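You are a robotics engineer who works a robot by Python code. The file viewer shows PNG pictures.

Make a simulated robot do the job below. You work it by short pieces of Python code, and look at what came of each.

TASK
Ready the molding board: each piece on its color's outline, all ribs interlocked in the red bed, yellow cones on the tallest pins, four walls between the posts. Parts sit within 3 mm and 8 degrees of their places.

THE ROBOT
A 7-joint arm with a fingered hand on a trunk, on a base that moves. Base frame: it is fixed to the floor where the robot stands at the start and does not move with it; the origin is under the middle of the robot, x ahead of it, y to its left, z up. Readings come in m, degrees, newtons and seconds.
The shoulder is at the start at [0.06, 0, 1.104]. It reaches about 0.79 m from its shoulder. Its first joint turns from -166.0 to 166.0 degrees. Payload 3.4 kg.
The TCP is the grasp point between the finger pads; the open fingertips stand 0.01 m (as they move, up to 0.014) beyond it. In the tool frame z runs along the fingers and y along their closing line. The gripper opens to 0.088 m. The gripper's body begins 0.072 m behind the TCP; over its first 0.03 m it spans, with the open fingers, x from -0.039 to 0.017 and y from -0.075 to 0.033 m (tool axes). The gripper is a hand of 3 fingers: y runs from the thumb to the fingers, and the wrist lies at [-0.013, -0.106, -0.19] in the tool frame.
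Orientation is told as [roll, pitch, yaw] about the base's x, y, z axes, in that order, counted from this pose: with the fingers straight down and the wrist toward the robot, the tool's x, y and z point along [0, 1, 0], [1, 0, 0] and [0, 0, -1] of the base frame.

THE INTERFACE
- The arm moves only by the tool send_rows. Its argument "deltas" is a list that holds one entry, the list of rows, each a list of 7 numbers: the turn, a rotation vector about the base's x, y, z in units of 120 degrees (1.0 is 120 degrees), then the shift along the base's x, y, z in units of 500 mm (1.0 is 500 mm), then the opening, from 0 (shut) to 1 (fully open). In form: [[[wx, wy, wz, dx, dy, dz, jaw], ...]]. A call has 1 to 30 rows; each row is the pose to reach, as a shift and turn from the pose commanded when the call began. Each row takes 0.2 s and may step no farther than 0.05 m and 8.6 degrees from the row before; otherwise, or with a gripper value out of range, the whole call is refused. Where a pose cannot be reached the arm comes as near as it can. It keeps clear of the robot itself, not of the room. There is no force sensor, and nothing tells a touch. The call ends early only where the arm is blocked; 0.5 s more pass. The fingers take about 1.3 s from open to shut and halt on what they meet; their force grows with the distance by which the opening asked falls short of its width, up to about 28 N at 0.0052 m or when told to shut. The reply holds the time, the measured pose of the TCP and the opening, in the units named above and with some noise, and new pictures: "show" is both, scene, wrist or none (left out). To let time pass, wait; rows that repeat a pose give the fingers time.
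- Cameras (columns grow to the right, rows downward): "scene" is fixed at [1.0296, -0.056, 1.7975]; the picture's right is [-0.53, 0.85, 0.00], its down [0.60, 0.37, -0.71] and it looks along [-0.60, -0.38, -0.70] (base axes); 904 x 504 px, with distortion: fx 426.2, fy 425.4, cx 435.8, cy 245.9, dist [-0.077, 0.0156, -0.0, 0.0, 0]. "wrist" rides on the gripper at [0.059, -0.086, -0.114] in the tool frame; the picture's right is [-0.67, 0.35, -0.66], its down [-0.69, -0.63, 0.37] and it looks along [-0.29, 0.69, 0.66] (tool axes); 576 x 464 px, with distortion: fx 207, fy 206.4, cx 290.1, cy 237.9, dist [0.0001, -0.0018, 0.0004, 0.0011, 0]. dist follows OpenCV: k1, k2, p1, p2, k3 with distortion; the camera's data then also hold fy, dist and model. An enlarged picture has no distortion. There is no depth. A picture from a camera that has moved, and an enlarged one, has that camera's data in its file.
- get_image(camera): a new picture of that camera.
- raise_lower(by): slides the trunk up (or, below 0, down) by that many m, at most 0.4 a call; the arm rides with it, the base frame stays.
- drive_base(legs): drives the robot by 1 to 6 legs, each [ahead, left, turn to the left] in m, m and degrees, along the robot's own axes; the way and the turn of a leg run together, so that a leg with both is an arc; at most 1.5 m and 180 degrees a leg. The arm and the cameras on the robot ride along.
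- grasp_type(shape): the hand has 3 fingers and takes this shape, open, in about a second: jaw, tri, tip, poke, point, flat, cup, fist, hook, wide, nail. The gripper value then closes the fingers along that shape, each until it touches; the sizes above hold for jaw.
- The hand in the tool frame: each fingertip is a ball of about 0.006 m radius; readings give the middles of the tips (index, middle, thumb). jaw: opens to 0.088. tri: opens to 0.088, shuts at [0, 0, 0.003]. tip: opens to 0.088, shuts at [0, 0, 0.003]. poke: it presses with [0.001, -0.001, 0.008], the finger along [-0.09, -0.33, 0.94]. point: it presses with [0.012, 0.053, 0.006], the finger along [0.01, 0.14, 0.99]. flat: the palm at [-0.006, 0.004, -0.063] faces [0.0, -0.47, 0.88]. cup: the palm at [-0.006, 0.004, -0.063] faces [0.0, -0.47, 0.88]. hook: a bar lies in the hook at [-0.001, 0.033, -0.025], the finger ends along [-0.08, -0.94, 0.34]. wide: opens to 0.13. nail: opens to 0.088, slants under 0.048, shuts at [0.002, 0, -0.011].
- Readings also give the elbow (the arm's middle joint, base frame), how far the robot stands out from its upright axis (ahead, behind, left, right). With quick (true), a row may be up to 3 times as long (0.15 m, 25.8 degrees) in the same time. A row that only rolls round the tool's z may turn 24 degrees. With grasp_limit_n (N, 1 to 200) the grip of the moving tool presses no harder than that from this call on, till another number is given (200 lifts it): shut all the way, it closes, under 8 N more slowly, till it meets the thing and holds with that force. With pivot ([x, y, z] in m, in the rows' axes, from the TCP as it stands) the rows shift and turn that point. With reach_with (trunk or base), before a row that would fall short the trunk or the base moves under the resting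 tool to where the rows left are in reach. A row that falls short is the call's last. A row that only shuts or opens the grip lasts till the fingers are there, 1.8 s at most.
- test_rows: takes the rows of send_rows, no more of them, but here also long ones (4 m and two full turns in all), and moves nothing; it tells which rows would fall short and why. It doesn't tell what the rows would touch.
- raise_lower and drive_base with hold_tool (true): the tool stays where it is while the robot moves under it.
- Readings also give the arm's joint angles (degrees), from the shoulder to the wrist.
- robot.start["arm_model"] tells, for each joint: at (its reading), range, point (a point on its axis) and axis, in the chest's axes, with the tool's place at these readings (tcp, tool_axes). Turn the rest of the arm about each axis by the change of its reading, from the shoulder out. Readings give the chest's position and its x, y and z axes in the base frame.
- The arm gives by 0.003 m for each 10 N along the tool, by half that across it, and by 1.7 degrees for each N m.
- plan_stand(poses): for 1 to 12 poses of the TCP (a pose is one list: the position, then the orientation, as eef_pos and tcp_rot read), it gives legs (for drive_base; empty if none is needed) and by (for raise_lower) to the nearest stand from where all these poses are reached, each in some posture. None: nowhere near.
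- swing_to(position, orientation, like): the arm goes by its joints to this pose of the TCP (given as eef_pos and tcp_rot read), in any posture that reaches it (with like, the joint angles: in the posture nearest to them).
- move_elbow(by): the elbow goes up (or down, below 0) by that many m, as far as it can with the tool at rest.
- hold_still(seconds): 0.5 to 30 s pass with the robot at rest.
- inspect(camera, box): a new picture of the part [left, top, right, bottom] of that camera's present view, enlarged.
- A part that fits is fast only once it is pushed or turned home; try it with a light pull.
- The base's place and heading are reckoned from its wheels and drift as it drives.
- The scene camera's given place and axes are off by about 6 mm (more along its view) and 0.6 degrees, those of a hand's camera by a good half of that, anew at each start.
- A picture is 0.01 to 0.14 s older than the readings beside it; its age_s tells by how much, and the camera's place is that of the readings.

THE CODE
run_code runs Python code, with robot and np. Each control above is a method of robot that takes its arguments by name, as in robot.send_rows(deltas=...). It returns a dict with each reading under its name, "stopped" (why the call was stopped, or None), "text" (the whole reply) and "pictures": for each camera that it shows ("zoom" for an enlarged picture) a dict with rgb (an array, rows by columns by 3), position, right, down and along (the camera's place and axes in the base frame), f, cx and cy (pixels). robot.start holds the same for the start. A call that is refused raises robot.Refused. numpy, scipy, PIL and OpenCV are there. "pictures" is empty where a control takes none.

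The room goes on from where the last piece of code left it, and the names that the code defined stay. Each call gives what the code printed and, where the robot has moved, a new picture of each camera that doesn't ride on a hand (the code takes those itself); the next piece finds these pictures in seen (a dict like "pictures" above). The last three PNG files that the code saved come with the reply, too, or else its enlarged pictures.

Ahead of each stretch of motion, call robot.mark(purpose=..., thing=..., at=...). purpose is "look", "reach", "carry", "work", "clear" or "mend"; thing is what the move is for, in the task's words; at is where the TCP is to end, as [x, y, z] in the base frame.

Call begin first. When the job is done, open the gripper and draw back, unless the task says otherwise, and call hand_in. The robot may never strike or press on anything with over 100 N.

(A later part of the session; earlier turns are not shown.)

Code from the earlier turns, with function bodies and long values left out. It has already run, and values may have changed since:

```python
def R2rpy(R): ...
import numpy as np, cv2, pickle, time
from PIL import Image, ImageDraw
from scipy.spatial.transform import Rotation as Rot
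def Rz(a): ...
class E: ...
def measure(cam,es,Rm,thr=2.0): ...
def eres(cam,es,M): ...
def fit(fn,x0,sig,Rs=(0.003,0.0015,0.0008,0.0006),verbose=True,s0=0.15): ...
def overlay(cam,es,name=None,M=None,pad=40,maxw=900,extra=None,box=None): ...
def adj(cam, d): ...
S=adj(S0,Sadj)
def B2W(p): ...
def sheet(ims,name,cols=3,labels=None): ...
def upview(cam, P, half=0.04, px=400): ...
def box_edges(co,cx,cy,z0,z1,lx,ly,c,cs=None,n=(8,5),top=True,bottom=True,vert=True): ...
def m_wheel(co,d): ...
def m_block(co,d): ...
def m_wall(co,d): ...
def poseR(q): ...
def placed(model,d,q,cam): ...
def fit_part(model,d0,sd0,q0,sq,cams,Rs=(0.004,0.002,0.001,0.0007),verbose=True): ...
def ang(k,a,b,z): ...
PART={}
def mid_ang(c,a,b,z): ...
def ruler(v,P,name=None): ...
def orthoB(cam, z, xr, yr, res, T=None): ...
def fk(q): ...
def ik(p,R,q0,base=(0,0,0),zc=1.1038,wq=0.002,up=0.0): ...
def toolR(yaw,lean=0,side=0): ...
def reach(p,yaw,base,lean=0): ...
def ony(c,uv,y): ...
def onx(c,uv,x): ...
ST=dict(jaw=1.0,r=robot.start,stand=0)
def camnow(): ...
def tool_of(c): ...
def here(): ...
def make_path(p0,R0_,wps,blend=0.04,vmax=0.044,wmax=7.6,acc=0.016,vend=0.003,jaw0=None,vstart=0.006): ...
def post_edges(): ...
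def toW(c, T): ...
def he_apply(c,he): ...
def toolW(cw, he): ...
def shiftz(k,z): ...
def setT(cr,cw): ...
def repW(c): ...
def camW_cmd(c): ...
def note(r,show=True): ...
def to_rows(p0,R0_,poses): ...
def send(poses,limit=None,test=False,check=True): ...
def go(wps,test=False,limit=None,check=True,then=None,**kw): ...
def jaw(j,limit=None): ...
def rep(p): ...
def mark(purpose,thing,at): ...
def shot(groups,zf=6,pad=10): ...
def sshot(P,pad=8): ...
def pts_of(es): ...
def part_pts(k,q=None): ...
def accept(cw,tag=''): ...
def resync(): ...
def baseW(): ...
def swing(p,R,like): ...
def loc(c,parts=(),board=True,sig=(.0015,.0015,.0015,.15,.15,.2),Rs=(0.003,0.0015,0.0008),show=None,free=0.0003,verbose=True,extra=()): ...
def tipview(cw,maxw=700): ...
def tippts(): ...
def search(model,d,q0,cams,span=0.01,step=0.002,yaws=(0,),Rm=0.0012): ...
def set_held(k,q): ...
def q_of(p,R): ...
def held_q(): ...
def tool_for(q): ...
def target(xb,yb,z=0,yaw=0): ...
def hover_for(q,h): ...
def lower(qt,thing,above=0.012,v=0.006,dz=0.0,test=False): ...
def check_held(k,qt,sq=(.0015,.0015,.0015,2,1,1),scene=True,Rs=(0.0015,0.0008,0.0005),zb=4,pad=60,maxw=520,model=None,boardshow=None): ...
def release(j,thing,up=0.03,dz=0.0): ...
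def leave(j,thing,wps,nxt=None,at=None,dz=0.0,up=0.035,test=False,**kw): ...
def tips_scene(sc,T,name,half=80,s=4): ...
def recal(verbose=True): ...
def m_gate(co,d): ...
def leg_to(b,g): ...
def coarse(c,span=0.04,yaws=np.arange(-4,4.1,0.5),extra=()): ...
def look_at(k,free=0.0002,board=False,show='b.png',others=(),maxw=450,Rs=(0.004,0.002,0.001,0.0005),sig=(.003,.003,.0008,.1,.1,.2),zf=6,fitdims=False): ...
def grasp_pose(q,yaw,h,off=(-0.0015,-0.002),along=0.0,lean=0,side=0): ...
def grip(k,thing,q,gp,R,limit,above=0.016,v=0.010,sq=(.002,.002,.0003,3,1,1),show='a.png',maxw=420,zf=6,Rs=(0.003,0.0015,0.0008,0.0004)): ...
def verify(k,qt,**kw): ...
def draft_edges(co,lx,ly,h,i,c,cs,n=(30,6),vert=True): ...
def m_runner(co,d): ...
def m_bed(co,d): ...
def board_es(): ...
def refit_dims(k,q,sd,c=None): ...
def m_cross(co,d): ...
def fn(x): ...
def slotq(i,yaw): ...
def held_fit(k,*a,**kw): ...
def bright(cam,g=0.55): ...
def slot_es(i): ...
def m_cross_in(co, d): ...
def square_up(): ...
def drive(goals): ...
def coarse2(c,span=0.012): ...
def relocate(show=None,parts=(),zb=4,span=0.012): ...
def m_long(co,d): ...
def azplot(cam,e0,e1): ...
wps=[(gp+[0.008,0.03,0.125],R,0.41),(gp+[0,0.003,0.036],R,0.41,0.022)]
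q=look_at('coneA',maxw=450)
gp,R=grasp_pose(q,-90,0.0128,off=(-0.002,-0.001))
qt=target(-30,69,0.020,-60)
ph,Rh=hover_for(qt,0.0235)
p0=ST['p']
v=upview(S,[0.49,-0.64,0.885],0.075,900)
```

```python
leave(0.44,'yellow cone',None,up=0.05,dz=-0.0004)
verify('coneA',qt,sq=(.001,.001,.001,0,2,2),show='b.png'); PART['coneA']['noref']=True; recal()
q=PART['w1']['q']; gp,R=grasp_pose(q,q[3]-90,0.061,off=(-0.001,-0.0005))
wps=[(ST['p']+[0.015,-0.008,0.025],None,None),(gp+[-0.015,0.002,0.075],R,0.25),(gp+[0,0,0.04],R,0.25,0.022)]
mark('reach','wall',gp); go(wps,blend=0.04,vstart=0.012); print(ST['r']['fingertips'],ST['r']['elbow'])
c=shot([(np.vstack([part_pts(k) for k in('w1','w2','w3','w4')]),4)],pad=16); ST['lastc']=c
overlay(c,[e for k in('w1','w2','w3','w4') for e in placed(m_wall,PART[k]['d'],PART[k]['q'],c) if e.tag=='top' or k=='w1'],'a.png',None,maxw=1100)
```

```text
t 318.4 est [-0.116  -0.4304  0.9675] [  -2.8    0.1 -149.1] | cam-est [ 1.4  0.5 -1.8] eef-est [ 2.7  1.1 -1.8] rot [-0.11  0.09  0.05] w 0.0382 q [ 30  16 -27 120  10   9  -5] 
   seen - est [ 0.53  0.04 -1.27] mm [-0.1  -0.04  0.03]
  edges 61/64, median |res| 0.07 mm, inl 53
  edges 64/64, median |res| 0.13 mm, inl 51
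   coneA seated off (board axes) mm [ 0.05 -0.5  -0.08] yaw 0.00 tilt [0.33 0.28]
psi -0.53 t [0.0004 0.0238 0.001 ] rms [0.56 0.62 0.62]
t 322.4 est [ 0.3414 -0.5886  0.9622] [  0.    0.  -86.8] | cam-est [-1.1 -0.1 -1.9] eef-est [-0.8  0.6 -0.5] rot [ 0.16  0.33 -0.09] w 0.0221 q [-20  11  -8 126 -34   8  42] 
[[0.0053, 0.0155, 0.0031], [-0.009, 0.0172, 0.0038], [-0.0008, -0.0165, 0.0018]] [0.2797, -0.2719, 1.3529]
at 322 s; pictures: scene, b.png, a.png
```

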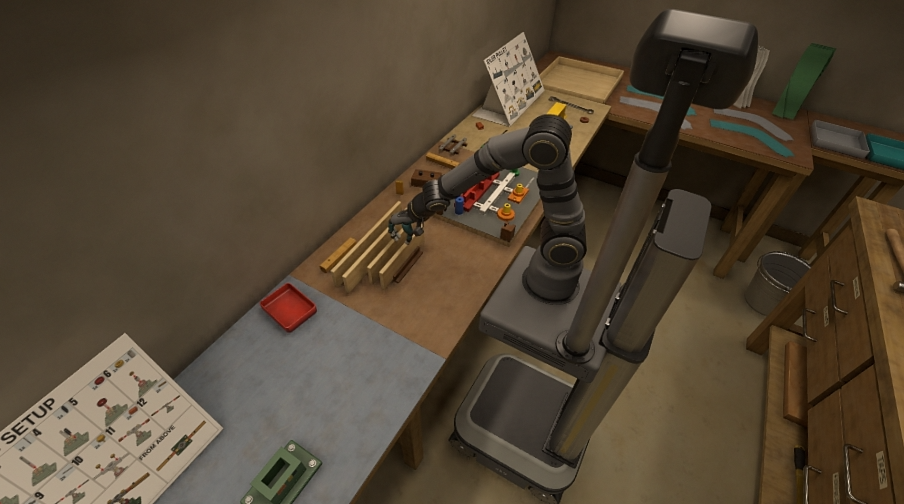

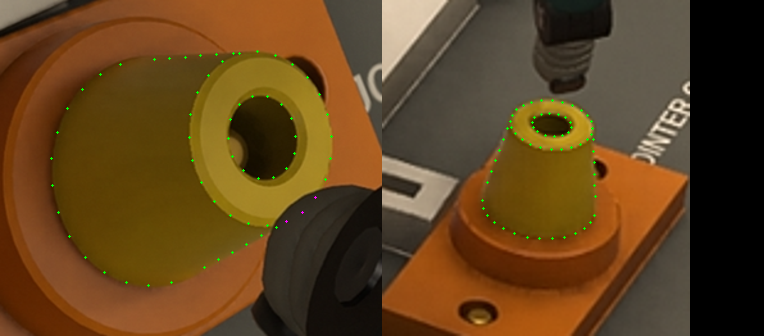

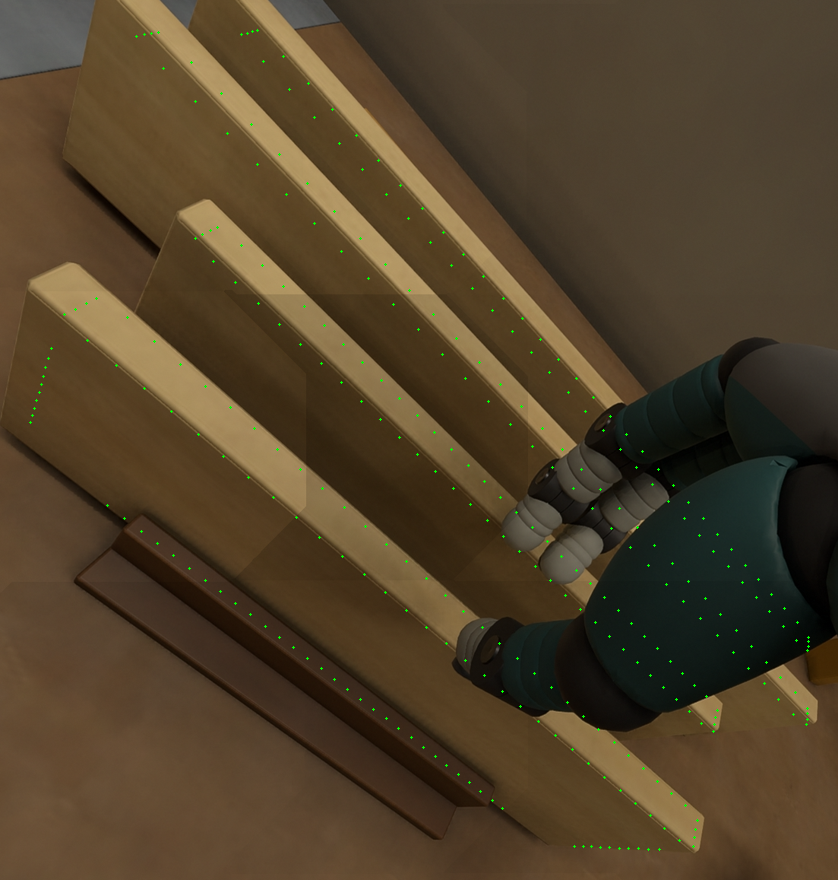

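```python
src=open('lib2.py').read().replace("(r/g>1.08)&(r/g<1.4)&(g/b>1.3)&(g/b<2.3)&(r>150)","(r/g>1.08)&(r/g<1.42)&(g/b>1.25)&(g/b<2.4)&(r>80)\n    if name=='woodany': return (r/g>1.08)&(r/g<1.45)&(g/b>1.3)&(g/b<2.7)&(r>35)"); open('lib2.py','w').write(src); exec(src)
def m_wall(co,d): return box_edges(co,0,0,0.0003,d[2],d[0],d[1],'wood','woodany',n=(36,5))
WK=('w1','w2','w3','w4'); top0={k:np.r_[PART[k]['q'][:2],PART[k]['q'][2]+PART[k]['d'][2]] for k in WK}
def wall_at(k,zt,H=0.07):
    # the earlier fit had the bench 1.7 mm higher; slide its top along the scene camera's ray
    o=S['position']; t=top0[k]+[0.0012,0.001,0.0017]; s=(zt-o[2])/(t[2]-o[2]); p=o+(t-o)*s
    return np.r_[p[:2],zt-H,3.17],np.array([PART[k]['d'][0]*s,0.011,H])
sc_=[]
for zt in np.arange(0.928,0.948,0.001):
    es=[e for k in WK for e in placed(m_wall,*wall_at(k,zt)[::-1],c) if e.tag=='top']; M=measure(c,es,0.0012); sc_.append((np.exp(-(eres(c,es,M)/0.8)**2).sum(),zt))
print(sorted(sc_)[::-1][:4]); zt=max(sc_)[1]
def wes(x,cam,only_vis):
    es=[]
    for i,k in enumerate(WK):
        d=[x[12+i//2],x[14],x[15]]; q=np.r_[x[3*i:3*i+2],x[16]-x[15],x[3*i+2]]
        for e in placed(m_wall,d,q,cam):
            if e.tag=='top' or (k=='w1' and e.tag=='vert'): es.append(e)
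            elif e.tag=='bot' and k=='w1':
                u=(e.P-q[:3])@Rz(q[3]); m=np.abs(u[:,0])>0.08
                if m.any(): es.append(E(e.P[m],e.T[m],e.I[m],e.c,e.tag))
    return es
x0=np.r_[np.concatenate([wall_at(k,zt)[0][[0,1,3]] for k in WK]),wall_at('w1',zt)[1][0],wall_at('w3',zt)[1][0],0.011,0.072,zt,np.zeros(6)]
fn=lambda x:[(adj(c,x[17:23]),wes(x,c,0)),(S,wes(x,S,0))]
x,sd,Ms=fit(fn,x0,np.r_[[.002,.002,.5]*4,.002,.002,.0004,.004,.002,.0012,.0012,.001,.15,.15,.2],Rs=(0.004,0.002,0.001,0.0006)); print(x[:12].reshape(4,3),x[12:17],x[17:],sd[12:17])
sheet([overlay(cc,es,None,M,maxw=750,pad=20) for (cc,es),M in zip(fn(x),Ms)],'a.png',2); xW=x.copy()
```

```text
[(np.float64(143.64291632027712), np.float64(0.9420000000000001)), (np.float64(135.85045465722777), np.float64(0.9410000000000001)), (np.float64(123.36670008171536), np.float64(0.9430000000000001)), (np.float64(108.82883988468454), np.float64(0.9400000000000001))]
  edges 217/352, median |res| 0.10 mm, inl 214
  edges 356/357, median |res| 0.05 mm, inl 356
[[ 0.3488 -0.5814  3.2093]
 [ 0.3509 -0.6211  3.1903]
 [ 0.3531 -0.6609  3.1557]
 [ 0.3551 -0.7006  3.1472]] [0.2242 0.3436 0.0109 0.0679 0.94  ] [ 0.0021  0.0015  0.0012  0.1813  0.2238 -0.0898] [0.0002 0.0003 0.     0.0002 0.0006]
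at 322 s; pictures: a.png
```

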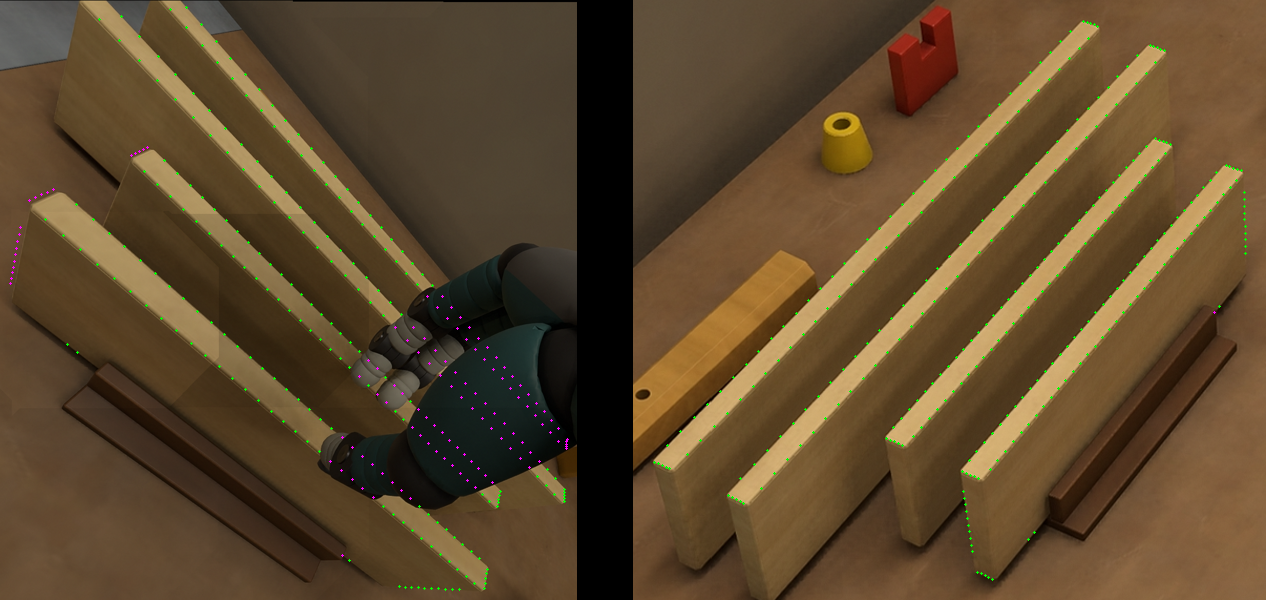

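```python
res=[]
for zt in(0.934,0.936,0.938):
    x0=np.r_[np.concatenate([wall_at(k,zt)[0][[0,1,3]] for k in WK]),wall_at('w1',zt)[1][0],wall_at('w3',zt)[1][0],0.011,0.069,zt,0,0,-0.001,0.1,0.2,-0.1]
    x,sd,Ms=fit(fn,x0,np.r_[[.002,.002,.5]*4,.002,.002,.0004,.003,.002,.002,.002,.0015,.15,.15,.2],Rs=(0.007,0.005,0.003,0.0015,0.0007),verbose=False)
    n=sum((np.abs(eres(cc,es,M))<0.25).sum() for (cc,es),M in zip(fn(x),Ms)); print(zt,n,x[12:17],x[17:]); res.append((n,x,Ms))
n,x,Ms=max(res,key=lambda t:t[0]); print(x[:12].reshape(4,3)); xW=x.copy()
overlay(*fn(x)[0],'a.png',Ms[0],maxw=900,pad=20)
```

```text
0.934 571 [0.2255 0.3458 0.011  0.0686 0.9346] [-0.0008 -0.0013 -0.0026  0.3349  0.2802 -0.1053]
0.936 569 [0.2251 0.3452 0.0109 0.0685 0.936 ] [ 0.0003 -0.0005 -0.0014  0.3237  0.284  -0.1103]
0.938 571 [0.2247 0.3446 0.0109 0.0684 0.9375] [ 0.0014  0.0003 -0.0002  0.3151  0.2872 -0.1153]
[[ 0.3444 -0.5848  3.1836]
 [ 0.3467 -0.6248  3.1917]
 [ 0.3488 -0.6648  3.1615]
 [ 0.3509 -0.7048  3.1452]]
at 322 s; pictures: a.png
```

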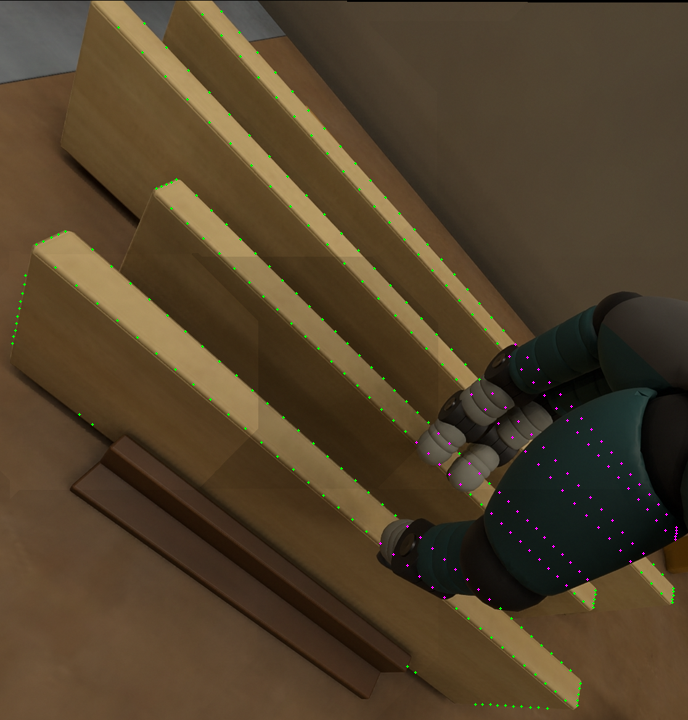

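```python
x=xW; accept(adj(c,x[17:23]),'part')
for i,k in enumerate(WK): PART[k].update(m=m_wall,d=np.array([x[12+i//2],0.011,0.0688]),q=np.r_[x[3*i:3*i+2],x[16]-0.0688,x[3*i+2]])
q=PART['w1']['q']; gp,R=grasp_pose(q,q[3]-90,0.0615,off=(-0.001,-0.0005))
def m_wall_top(co,d): return [e for e in m_wall(co,d) if e.tag!='bot']
PART['w1']['m']=m_wall_top
qq=grip('w1','wall',q,gp,R,10,above=0.021,v=0.010,show='b.png',sq=(.002,.002,.0004,2,3,1),zf=4,Rs=(0.006,0.003,0.0015,0.0007),maxw=650)
PART['w1']['m']=m_wall
B=baseW()
for name,p,yaws in [('L',B2W([-.182,0,.062]),[-179]),('R',B2W([.182,0,.062]),[-179,1]),('far',B2W([0,-.122,.062]),[-89]),('near',B2W([0,.122,.062]),[-89])]:
    for y in yaws:
        D,(qj,e,pts)=reach(p,y,B); print(name,y,'D %.3f'%D,'err %.1f'%e,np.round(qj),pts[3])
```

```text
seen - est [-1.46 -0.54 -2.86] mm [ 0.33  0.28 -0.11]
t 324.9 est [ 0.3455 -0.5853  0.9273] [  0.    0.  -86.8] | cam-est [0.4 0.9 0.6] eef-est [0.4 0.9 1.9] rot [-0.25  0.2  -0.25] w 0.0081 q [-38  17 -27 128 -42   0  55] 
   tips [[0.0052, 0.008, 0.0041], [-0.0083, 0.0088, 0.0037], [-0.0005, -0.0107, 0.0012]]
  edges 89/102, median |res| 0.05 mm, inl 85
   in tool [-1.17 -1.   61.4 ] pose [ 0.3442 -0.5844  0.8659  3.1349 -0.3126  0.0707]
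L -179 D 0.517 err 0.0 [ 44.  51. -16.  66. -16.  34.  49.] [ 0.0887 -0.3285  1.2408]
R -179 D 0.308 err 0.0 [-46.  20. -60. 130. -33.  37. 105.] [ 0.3075 -0.2675  1.3427]
R 1 D 0.424 err 0.0 [  73.   38.   43.  100.    6.   72. -125.] [ 0.0851 -0.2515  1.2924]
far -89 D 0.487 err 0.0 [ 46.  43.  -1.  79.  45.  40. -78.] [ 0.106  -0.3159  1.2706]
near -89 D 0.367 err 0.0 [  79.   21.    3.  115.   51.   47. -114.] [ 0.1285 -0.2009  1.3349]
at 325 s; pictures: scene, b.png
```

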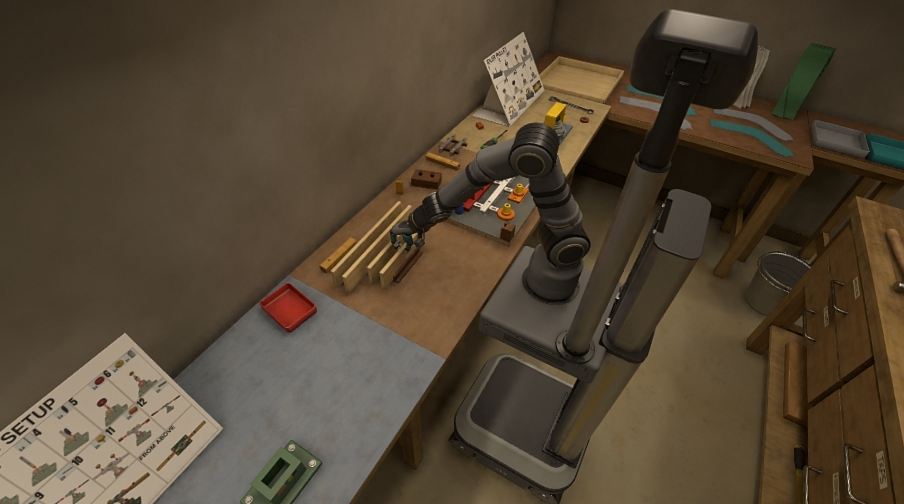

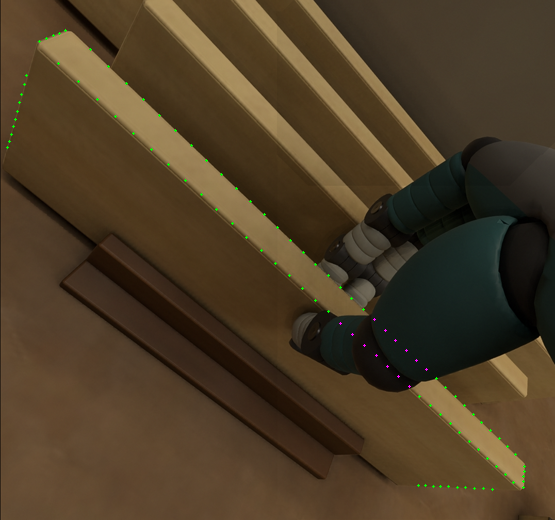

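```python
qt=target(182.1,-0.1,0,-90); ph,Rh=hover_for(qt,0.054); print(ph,R2rpy(Rh))
mark('carry','wall',tool_for(qt)[0]); p0=ST['p']
go([(p0+[0,0,0.045],ST['R'],None,0.02),(p0+[-0.004,0.004,0.112],ST['R'],None),(ph+[0.004,-0.002,0.045],Rh,None),(ph,Rh,None,0.012)],blend=[0.01,0.04,0.03],acc=0.012); print(ST['r']['fingertips'],ST['r']['elbow'])
qq=check_held('w1',qt,sq=(.002,.002,.001,3,3,3),Rs=(0.008,0.004,0.002,0.001,0.0005),maxw=700,pad=30,boardshow='b.png')
```

```text
[ 0.0942 -0.4907  0.9983] [   0.0709    0.3125 -179.0775]
t 329.9 est [ 0.0942 -0.4907  0.9983] [   0.1    0.3 -179.1] | cam-est [0.2 0.7 1.2] eef-est [0.4 1.2 1.6] rot [ 0.13  0.13 -0.28] w 0.0071 q [  6   3  -5 127 -47  53 109] 
[[0.0052, 0.008, 0.0041], [-0.0083, 0.0088, 0.0037], [0.001, -0.011, 0.0026]] [0.2509, -0.2429, 1.3639]
  edges 570/1046, median |res| 0.09 mm, inl 525
   cam [0.04 0.44 1.42] [ 0.11  0.06 -0.18] sd [0.07 0.14 0.13] [0.02 0.02 0.01] {}
   seen - est [0.1  0.91 1.62] mm [ 0.11  0.06 -0.18]
  edges 118/138, median |res| 0.04 mm, inl 112
  edges 133/143, median |res| 0.04 mm, inl 105
   in tool [-2.14 -2.73 61.87] pose [  0.0973  -0.4875   0.9381 -90.4525   1.4521   1.2108]
   off target (board axes) mm [ 1.78  1.99 55.15] yaw -1.33 tilt [1.45 1.21] sd [0.05 0.05 0.07 0.03 0.05 0.04]
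at 330 s; pictures: scene, b.png, a.png
```

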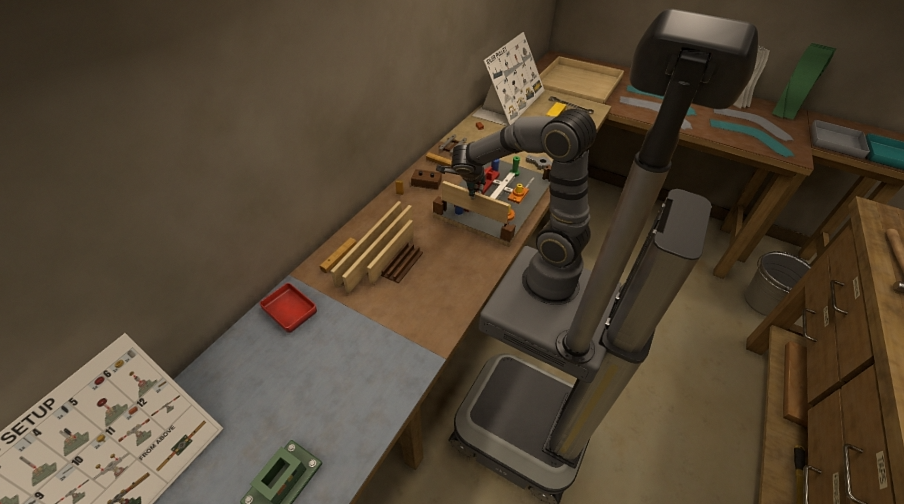

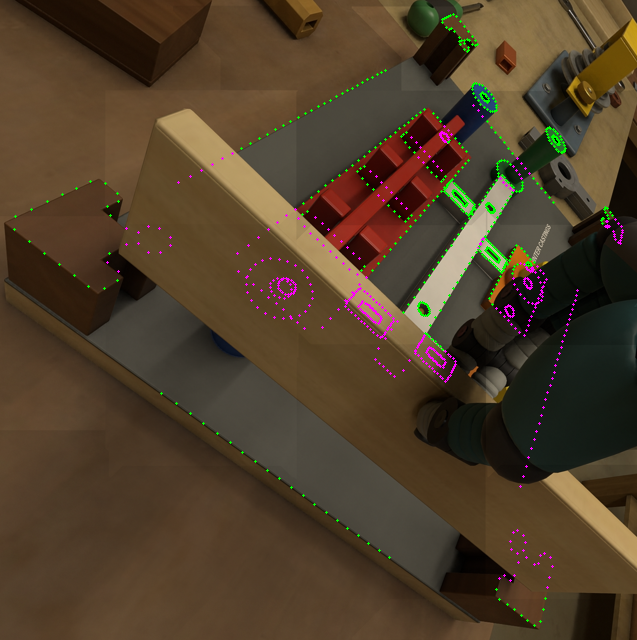

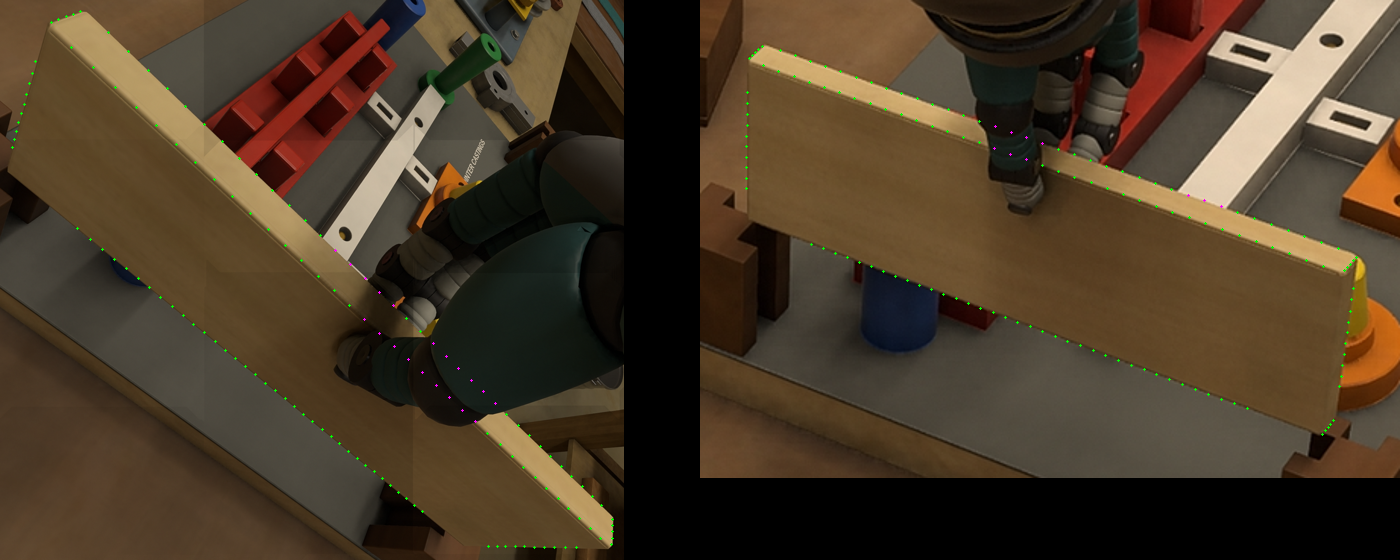

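```python
import glob
import re
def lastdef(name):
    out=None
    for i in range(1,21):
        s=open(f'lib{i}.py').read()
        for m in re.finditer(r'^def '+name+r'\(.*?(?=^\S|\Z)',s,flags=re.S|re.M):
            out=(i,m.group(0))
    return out
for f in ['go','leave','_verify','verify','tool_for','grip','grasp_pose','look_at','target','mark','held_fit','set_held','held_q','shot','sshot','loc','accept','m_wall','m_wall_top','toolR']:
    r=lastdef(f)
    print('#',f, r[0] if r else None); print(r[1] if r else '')
```

```text
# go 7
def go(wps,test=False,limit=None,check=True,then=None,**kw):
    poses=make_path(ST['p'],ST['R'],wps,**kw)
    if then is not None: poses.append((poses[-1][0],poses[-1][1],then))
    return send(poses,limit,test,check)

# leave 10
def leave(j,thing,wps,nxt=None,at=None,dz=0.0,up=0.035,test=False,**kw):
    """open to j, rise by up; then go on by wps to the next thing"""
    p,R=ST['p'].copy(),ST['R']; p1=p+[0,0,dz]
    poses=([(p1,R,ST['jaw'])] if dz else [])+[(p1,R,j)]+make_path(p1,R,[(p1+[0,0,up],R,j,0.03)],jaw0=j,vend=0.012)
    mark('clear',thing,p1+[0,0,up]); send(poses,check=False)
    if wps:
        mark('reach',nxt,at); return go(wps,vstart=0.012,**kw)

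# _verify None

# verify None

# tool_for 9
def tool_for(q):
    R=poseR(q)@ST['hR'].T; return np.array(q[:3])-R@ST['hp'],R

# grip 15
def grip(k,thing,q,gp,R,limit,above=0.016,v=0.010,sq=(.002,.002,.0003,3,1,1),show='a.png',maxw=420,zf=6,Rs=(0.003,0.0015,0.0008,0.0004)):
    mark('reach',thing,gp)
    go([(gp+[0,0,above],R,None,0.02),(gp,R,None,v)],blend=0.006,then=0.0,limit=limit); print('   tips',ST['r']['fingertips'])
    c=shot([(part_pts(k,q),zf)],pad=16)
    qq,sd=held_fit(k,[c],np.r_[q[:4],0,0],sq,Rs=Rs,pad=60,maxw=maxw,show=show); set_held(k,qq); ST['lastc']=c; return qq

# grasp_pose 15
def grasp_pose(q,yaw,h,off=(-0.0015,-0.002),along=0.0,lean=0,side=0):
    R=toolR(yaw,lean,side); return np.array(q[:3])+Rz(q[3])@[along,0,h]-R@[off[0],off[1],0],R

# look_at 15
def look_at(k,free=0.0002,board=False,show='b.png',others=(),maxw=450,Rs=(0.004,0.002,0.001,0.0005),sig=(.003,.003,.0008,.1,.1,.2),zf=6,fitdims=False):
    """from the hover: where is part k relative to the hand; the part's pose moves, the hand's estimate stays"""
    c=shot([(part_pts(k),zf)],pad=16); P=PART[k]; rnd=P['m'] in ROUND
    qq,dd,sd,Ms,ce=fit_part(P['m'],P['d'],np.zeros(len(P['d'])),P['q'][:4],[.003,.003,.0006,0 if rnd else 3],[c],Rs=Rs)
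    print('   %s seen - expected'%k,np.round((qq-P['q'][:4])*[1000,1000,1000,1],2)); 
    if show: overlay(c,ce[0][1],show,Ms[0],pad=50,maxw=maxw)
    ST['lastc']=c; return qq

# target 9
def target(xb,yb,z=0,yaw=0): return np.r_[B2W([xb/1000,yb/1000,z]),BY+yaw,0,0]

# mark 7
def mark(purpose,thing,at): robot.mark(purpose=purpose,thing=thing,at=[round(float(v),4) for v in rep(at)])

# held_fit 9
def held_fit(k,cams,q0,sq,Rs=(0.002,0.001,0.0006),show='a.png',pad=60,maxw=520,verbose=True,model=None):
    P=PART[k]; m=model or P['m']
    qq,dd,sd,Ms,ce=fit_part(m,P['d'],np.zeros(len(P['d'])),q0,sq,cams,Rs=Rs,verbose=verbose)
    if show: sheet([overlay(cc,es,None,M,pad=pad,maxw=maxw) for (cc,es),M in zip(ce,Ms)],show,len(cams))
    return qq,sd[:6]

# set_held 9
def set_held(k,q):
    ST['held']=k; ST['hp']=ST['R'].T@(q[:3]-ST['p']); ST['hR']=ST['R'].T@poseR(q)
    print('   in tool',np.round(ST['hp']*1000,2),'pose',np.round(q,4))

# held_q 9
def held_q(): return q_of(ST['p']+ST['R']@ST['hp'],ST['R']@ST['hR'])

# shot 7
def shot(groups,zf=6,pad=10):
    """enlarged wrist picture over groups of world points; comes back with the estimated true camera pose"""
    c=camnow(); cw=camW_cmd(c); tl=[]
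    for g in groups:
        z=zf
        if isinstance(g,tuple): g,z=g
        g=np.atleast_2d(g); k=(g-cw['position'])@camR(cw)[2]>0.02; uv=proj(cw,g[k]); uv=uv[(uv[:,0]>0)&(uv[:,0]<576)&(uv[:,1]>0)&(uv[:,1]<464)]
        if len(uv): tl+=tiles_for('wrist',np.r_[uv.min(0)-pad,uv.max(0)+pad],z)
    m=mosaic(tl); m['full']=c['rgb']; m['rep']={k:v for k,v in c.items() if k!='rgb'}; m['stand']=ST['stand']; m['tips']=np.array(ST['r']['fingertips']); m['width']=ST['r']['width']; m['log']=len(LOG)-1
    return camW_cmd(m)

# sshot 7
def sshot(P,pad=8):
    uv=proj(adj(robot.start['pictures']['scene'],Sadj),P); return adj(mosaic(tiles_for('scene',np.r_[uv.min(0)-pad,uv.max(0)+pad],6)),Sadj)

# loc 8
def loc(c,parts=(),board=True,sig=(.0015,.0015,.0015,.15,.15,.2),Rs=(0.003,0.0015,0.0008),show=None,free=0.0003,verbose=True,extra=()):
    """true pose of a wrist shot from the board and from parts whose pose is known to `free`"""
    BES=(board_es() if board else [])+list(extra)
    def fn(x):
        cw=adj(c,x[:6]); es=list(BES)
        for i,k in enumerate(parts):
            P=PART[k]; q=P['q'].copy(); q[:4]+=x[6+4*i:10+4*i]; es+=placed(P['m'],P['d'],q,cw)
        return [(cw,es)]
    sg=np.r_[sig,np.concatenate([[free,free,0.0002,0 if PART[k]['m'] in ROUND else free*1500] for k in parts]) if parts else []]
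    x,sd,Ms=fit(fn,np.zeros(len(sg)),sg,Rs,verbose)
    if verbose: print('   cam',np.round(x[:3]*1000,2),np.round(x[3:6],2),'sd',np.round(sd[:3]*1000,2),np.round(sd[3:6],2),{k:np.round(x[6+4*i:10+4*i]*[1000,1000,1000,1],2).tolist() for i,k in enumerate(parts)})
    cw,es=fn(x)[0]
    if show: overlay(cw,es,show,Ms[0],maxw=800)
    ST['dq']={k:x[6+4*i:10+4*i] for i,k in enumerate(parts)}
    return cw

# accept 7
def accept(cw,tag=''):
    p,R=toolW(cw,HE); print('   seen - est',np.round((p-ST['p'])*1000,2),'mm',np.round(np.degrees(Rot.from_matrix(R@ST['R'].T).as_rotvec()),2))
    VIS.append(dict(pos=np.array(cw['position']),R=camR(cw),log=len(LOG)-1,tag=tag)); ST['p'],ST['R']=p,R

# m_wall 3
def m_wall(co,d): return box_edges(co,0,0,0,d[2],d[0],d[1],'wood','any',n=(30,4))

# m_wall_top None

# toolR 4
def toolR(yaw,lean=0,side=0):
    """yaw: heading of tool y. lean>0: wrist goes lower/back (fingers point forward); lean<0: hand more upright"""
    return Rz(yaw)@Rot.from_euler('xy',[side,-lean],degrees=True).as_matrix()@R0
at 330 s; pictures: none, as the robot has not moved
```

```python
print(np.round(held_q(),4), np.round(qt,4))
ph,Rh=hover_for(qt,0.0480)
mark('carry','wall',tool_for(qt)[0])
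go([(ph,Rh,None,0.006)],vstart=0.003,vend=0.002)
qq=check_held('w1',qt,maxw=700)
```

```text
[  0.0973  -0.4875   0.9381 -90.4525   1.4521   1.2108] [  0.0955  -0.4895   0.8829 -89.1261   0.       0.    ]
t 330.8 est [ 0.0941 -0.4905  0.9929] [   1.1   -1.2 -177.9] | cam-est [0.9 0.6 0.5] eef-est [1.2 0.2 0.3] rot [-0.33 -0.01  0.27] w 0.0071 q [  5   3  -5 129 -51  50 113] 
  edges 541/1046, median |res| 0.10 mm, inl 493
   cam [0.42 0.49 0.24] [-0.11 -0.07  0.16] sd [0.07 0.16 0.15] [0.03 0.02 0.02] {}
   seen - est [0.4  0.03 0.04] mm [-0.11 -0.07  0.16]
  edges 113/138, median |res| 0.09 mm, inl 109
  edges 133/143, median |res| 0.08 mm, inl 116
   in tool [-2.19 -2.76 62.13] pose [  0.096   -0.4896   0.9307 -88.9457   0.1624  -0.1901]
   off target (board axes) mm [ 0.5  -0.05 47.78] yaw 0.18 tilt [ 0.16 -0.19] sd [0.05 0.05 0.07 0.03 0.05 0.04]
at 331 s; pictures: scene, a.png
```

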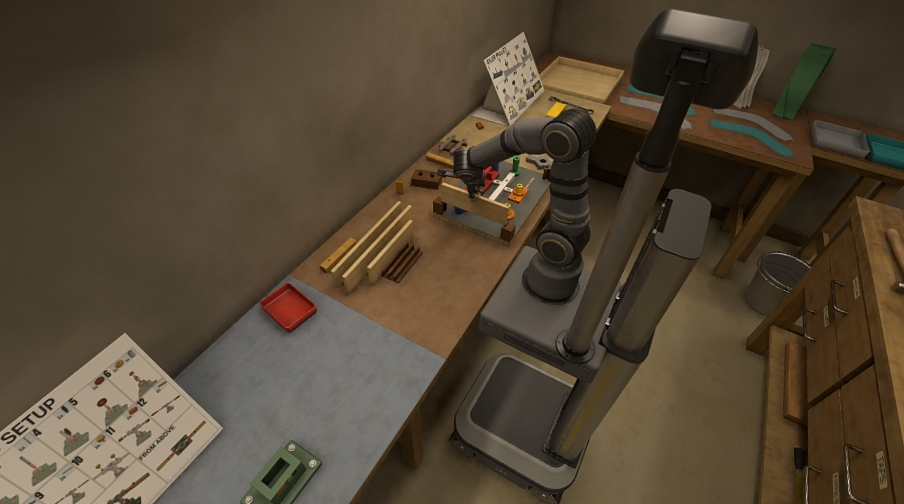

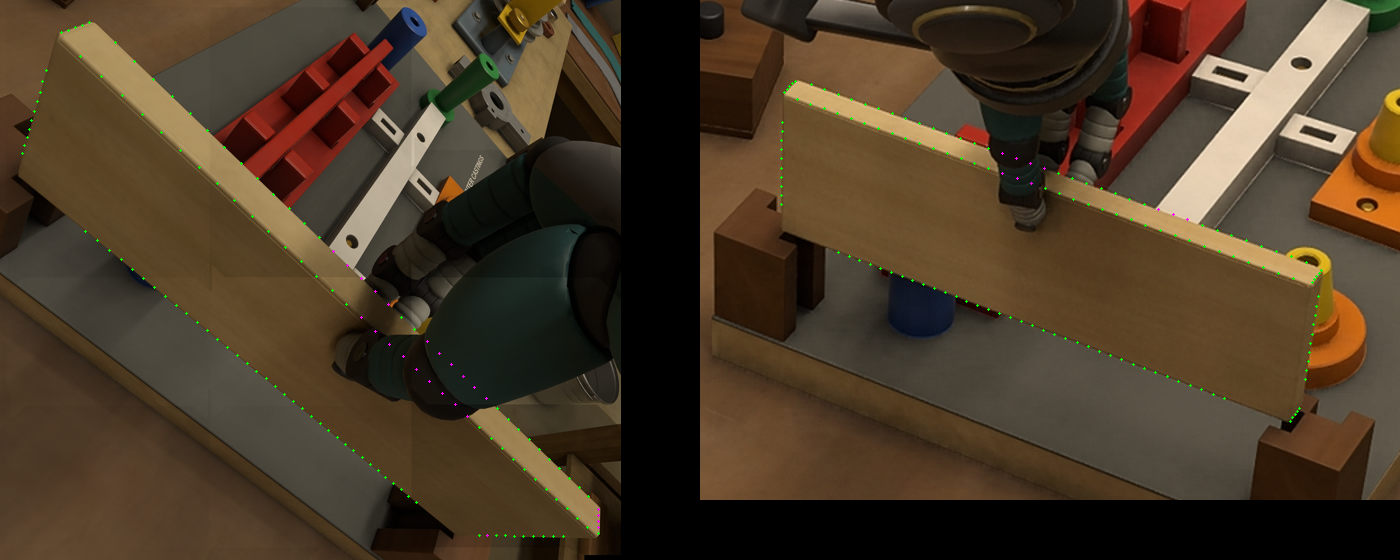

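```python
pt,Rt=tool_for(qt)
mark('carry','wall',pt)
go([(pt+[0,0,0.0465],Rt,None,0.003),(pt+[0,0,0.036],Rt,None,0.005)],blend=0.001,vstart=0.002,vend=0.003)
qq=check_held('w1',qt,maxw=700)
```

```text
t 331.9 est [ 0.0942 -0.4906  0.9811] [   1.1   -1.3 -177.9] | cam-est [ 0.8  0.2 -0.1] eef-est [ 1.1 -0.4  1.8] rot [-0.01  0.12 -0.24] w 0.0071 q [  5   5  -5 130 -52  50 116] 
  edges 573/1046, median |res| 0.11 mm, inl 516
   cam [ 0.24 -0.2  -0.2 ] [-0.01  0.18 -0.23] sd [0.06 0.14 0.13] [0.03 0.02 0.01] {}
   seen - est [0.1  0.13 0.07] mm [-0.01  0.18 -0.23]
  edges 115/138, median |res| 0.06 mm, inl 108
  edges 133/143, median |res| 0.07 mm, inl 111
   in tool [-2.22 -2.83 61.97] pose [  0.0955  -0.4894   0.9192 -89.379   -0.1723  -0.0144]
   off target (board axes) mm [-0.03  0.15 36.23] yaw -0.25 tilt [-0.17 -0.01] sd [0.05 0.05 0.07 0.03 0.05 0.04]
at 332 s; pictures: scene, a.png
```

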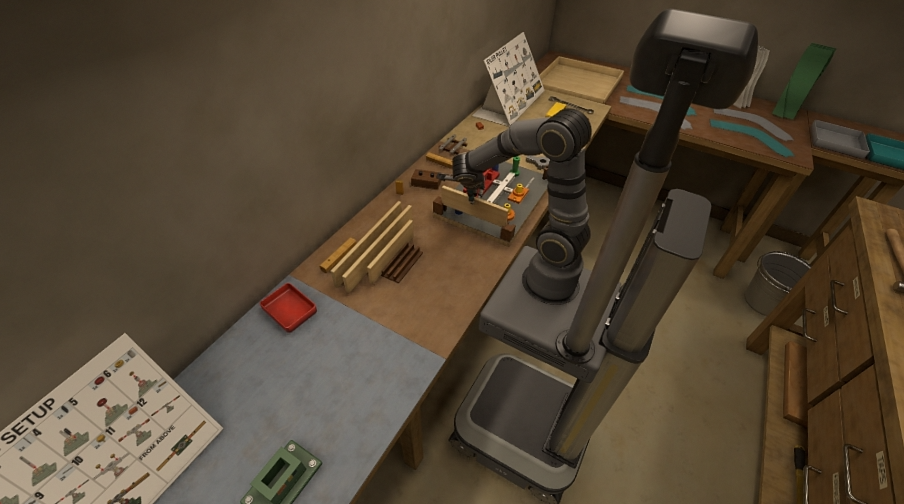

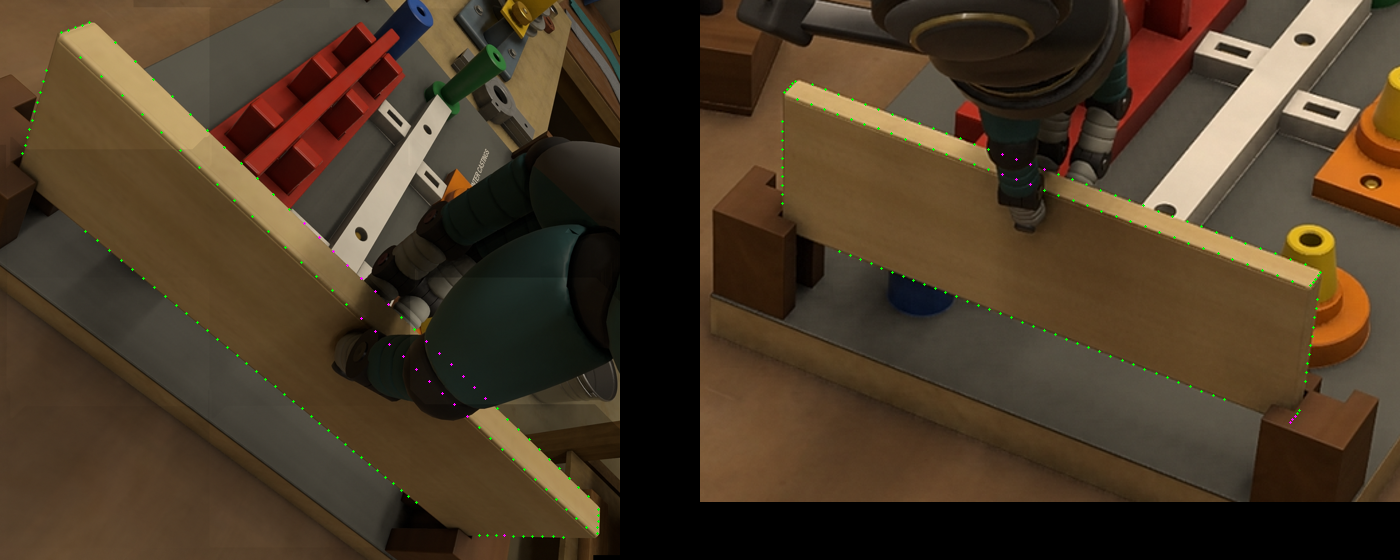

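```python
pt,Rt=tool_for(qt)
Rm=Rot.from_rotvec(0.6*Rot.from_matrix(Rt@ST['R'].T).as_rotvec()).as_matrix()@ST['R']
mark('carry','wall',pt)
go([(pt+[0,0,0.008],Rm,None,0.012),(pt+[0,0,0.0002],Rm,None,0.005)],blend=0.001,vstart=0.004,vend=0.002)
qq=check_held('w1',qt,maxw=700)
```

```text
t 333.3 est [ 0.0942 -0.4907  0.9452] [   1.1   -1.4 -178. ] | cam-est [ 0.9 -0.1 -0.1] eef-est [ 0.2 -1.3  1.4] rot [-0.01  0.12 -0.16] w 0.0071 q [  5  11  -6 131 -57  45 123] 
  edges 676/1046, median |res| 0.10 mm, inl 604
   cam [ 0.01 -0.58  0.14] [-0.02  0.05 -0.14] sd [0.06 0.09 0.1 ] [0.02 0.01 0.01] {}
   seen - est [ 0.04 -0.41  0.2 ] mm [-0.02  0.05 -0.14]
  edges 108/138, median |res| 0.02 mm, inl 106
  edges 116/143, median |res| 0.15 mm, inl 74
   in tool [-2.2  -2.87 61.58] pose [  0.0955  -0.49     0.8837 -89.3896  -0.2897  -0.1012]
   off target (board axes) mm [-0.04 -0.46  0.78] yaw -0.26 tilt [-0.29 -0.1 ] sd [0.06 0.06 0.09 0.05 0.05 0.05]
at 333 s; pictures: scene, a.png
```

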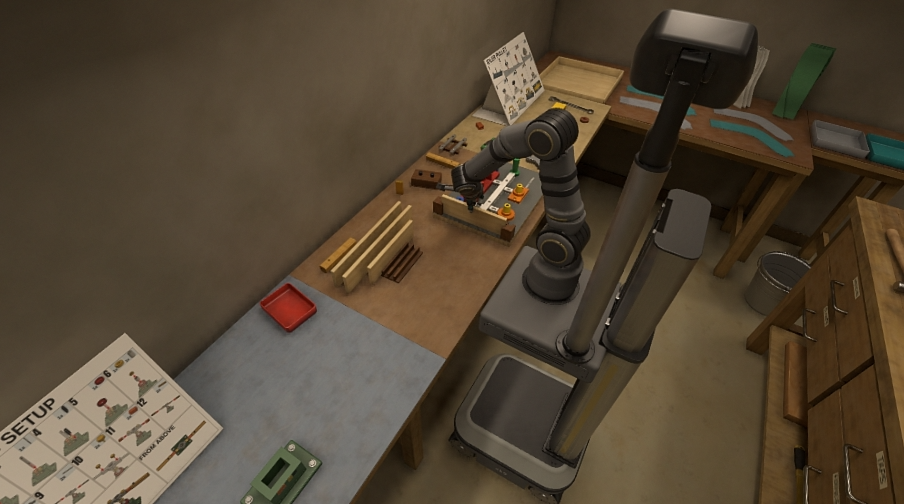

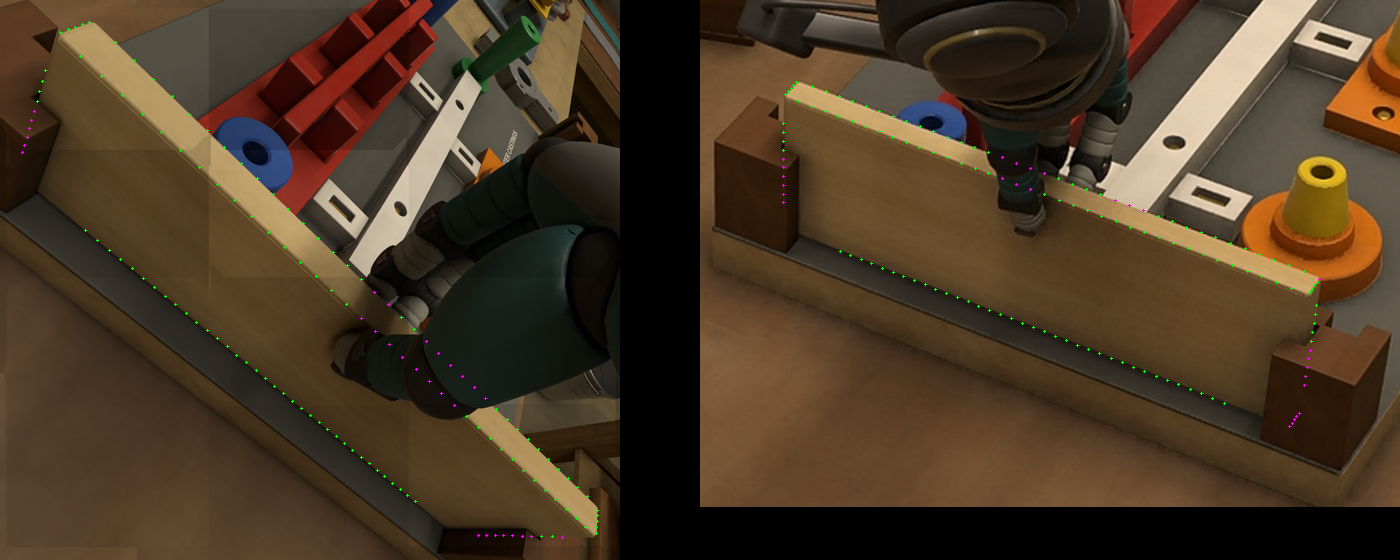

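```python
PART['w1']['noref']=True
leave(0.25,'wall',None,up=0.04)
q=verify('w1',qt)
print(PART['w2'])
q=PART['w2']['q']
gp,R=grasp_pose(q,q[3]-90,0.0615,off=(-0.001,-0.0005),along=0.020)
print(gp, ST['p'])
```

```text
t 335.5 est [ 0.0942 -0.4911  0.9854] [   1.1   -1.5 -178.2] | cam-est [-0.9  0.4  0.4] eef-est [ 0.7 -0.6  0.5] rot [-0.07  0.02 -0.  ] w 0.02 q [  5   4  -5 129 -52  50 115] 
   seen - est [ 0.11 -0.2  -0.94] mm [-0.04  0.01  0.01]
  edges 114/138, median |res| 0.03 mm, inl 113
  edges 122/143, median |res| 0.08 mm, inl 80
   w1 seated off (board axes) mm [-0.57 -0.49  0.21] yaw 0.01 tilt [-0.09  0.01]
{'m': <function m_wall at 0x7f1f2e26bb00>, 'd': array([0.2255, 0.011 , 0.0688]), 'q': array([ 0.3467, -0.6248,  0.8658,  3.1917])}
[ 0.3677 -0.6242  0.9273] [ 0.0943 -0.4913  0.9859]
at 336 s; pictures: scene, a.png
```

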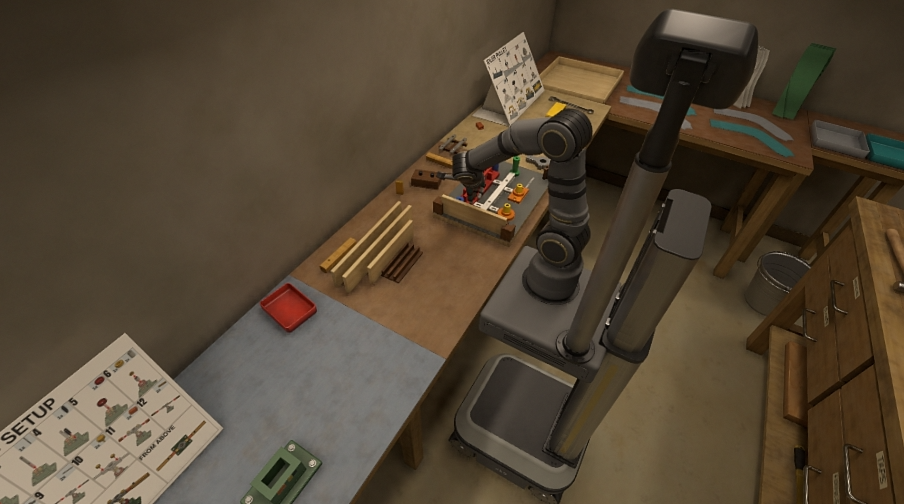

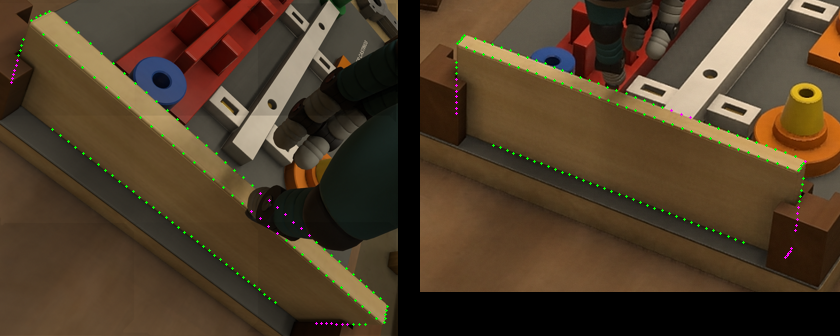

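```python
mark('reach','wall',gp)
go([(np.array([0.24,-0.56,1.01]),toolR(-130),0.25),(gp+[0,0,0.04],R,0.25)],blend=0.04,vstart=0.012)
PART['w2']['m']=m_wall_top
q=look_at('w2',zf=4,maxw=800,Rs=(0.006,0.003,0.0015,0.0007))
```

```text
t 338.8 est [ 0.3677 -0.6242  0.9673] [  0.    0.  -86.8] | cam-est [-1.3 -0.  -2.3] eef-est [ 0.7  0.4 -0.8] rot [0.07 0.   0.3 ] w 0.02 q [ -2  18  14 116 -46  15  53] 
  edges 77/102, median |res| 0.07 mm, inl 75
   w2 seen - expected [ 1.38 -0.4   1.76 -0.29]
at 339 s; pictures: scene, b.png
```

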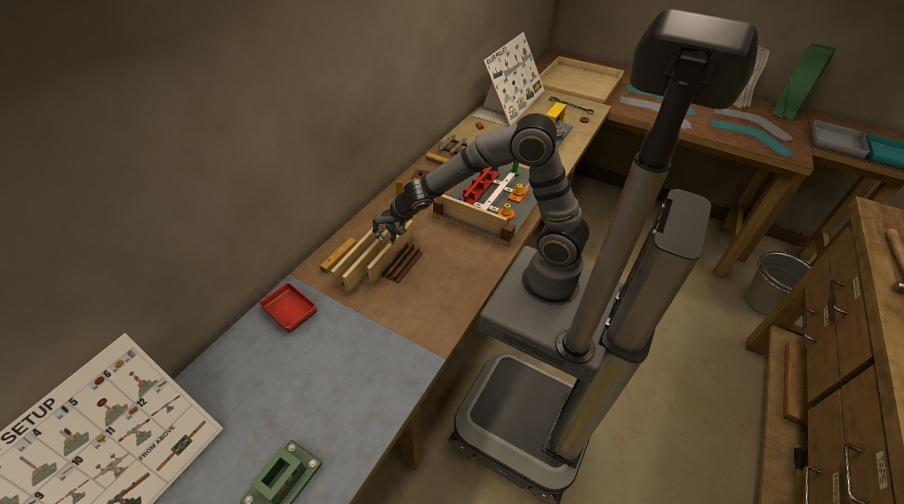

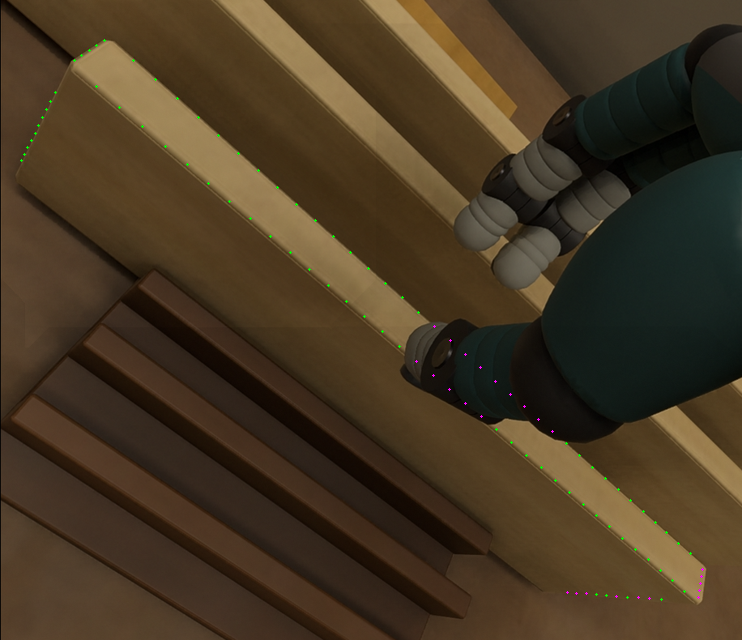

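```python
gp,R=grasp_pose(q,q[3]-90,0.0615,off=(-0.001,-0.0005),along=0.020)
qq=grip('w2','wall',q,gp,R,13,above=0.021,sq=(.002,.002,.0004,2,3,1),zf=4,Rs=(0.006,0.003,0.0015,0.0007),maxw=700)
```

```text
t 341.3 est [ 0.3691 -0.6247  0.929 ] [  0.    0.  -87.1] | cam-est [ 1.7 -0.4 -1. ] eef-est [-0.6  0.3  0.4] rot [ 0.13 -0.08  0.54] w 0.0056 q [-14  23   1 117 -59   9  68] 
   tips [[0.0054, 0.0082, 0.0034], [-0.0097, 0.01, 0.0029], [0.0003, -0.011, 0.0022]]
  edges 85/102, median |res| 0.05 mm, inl 82
   in tool [-22.22  -1.86  60.98] pose [ 0.3468 -0.6239  0.868   2.8855  0.0399  0.2242]
at 341 s; pictures: scene, a.png
```

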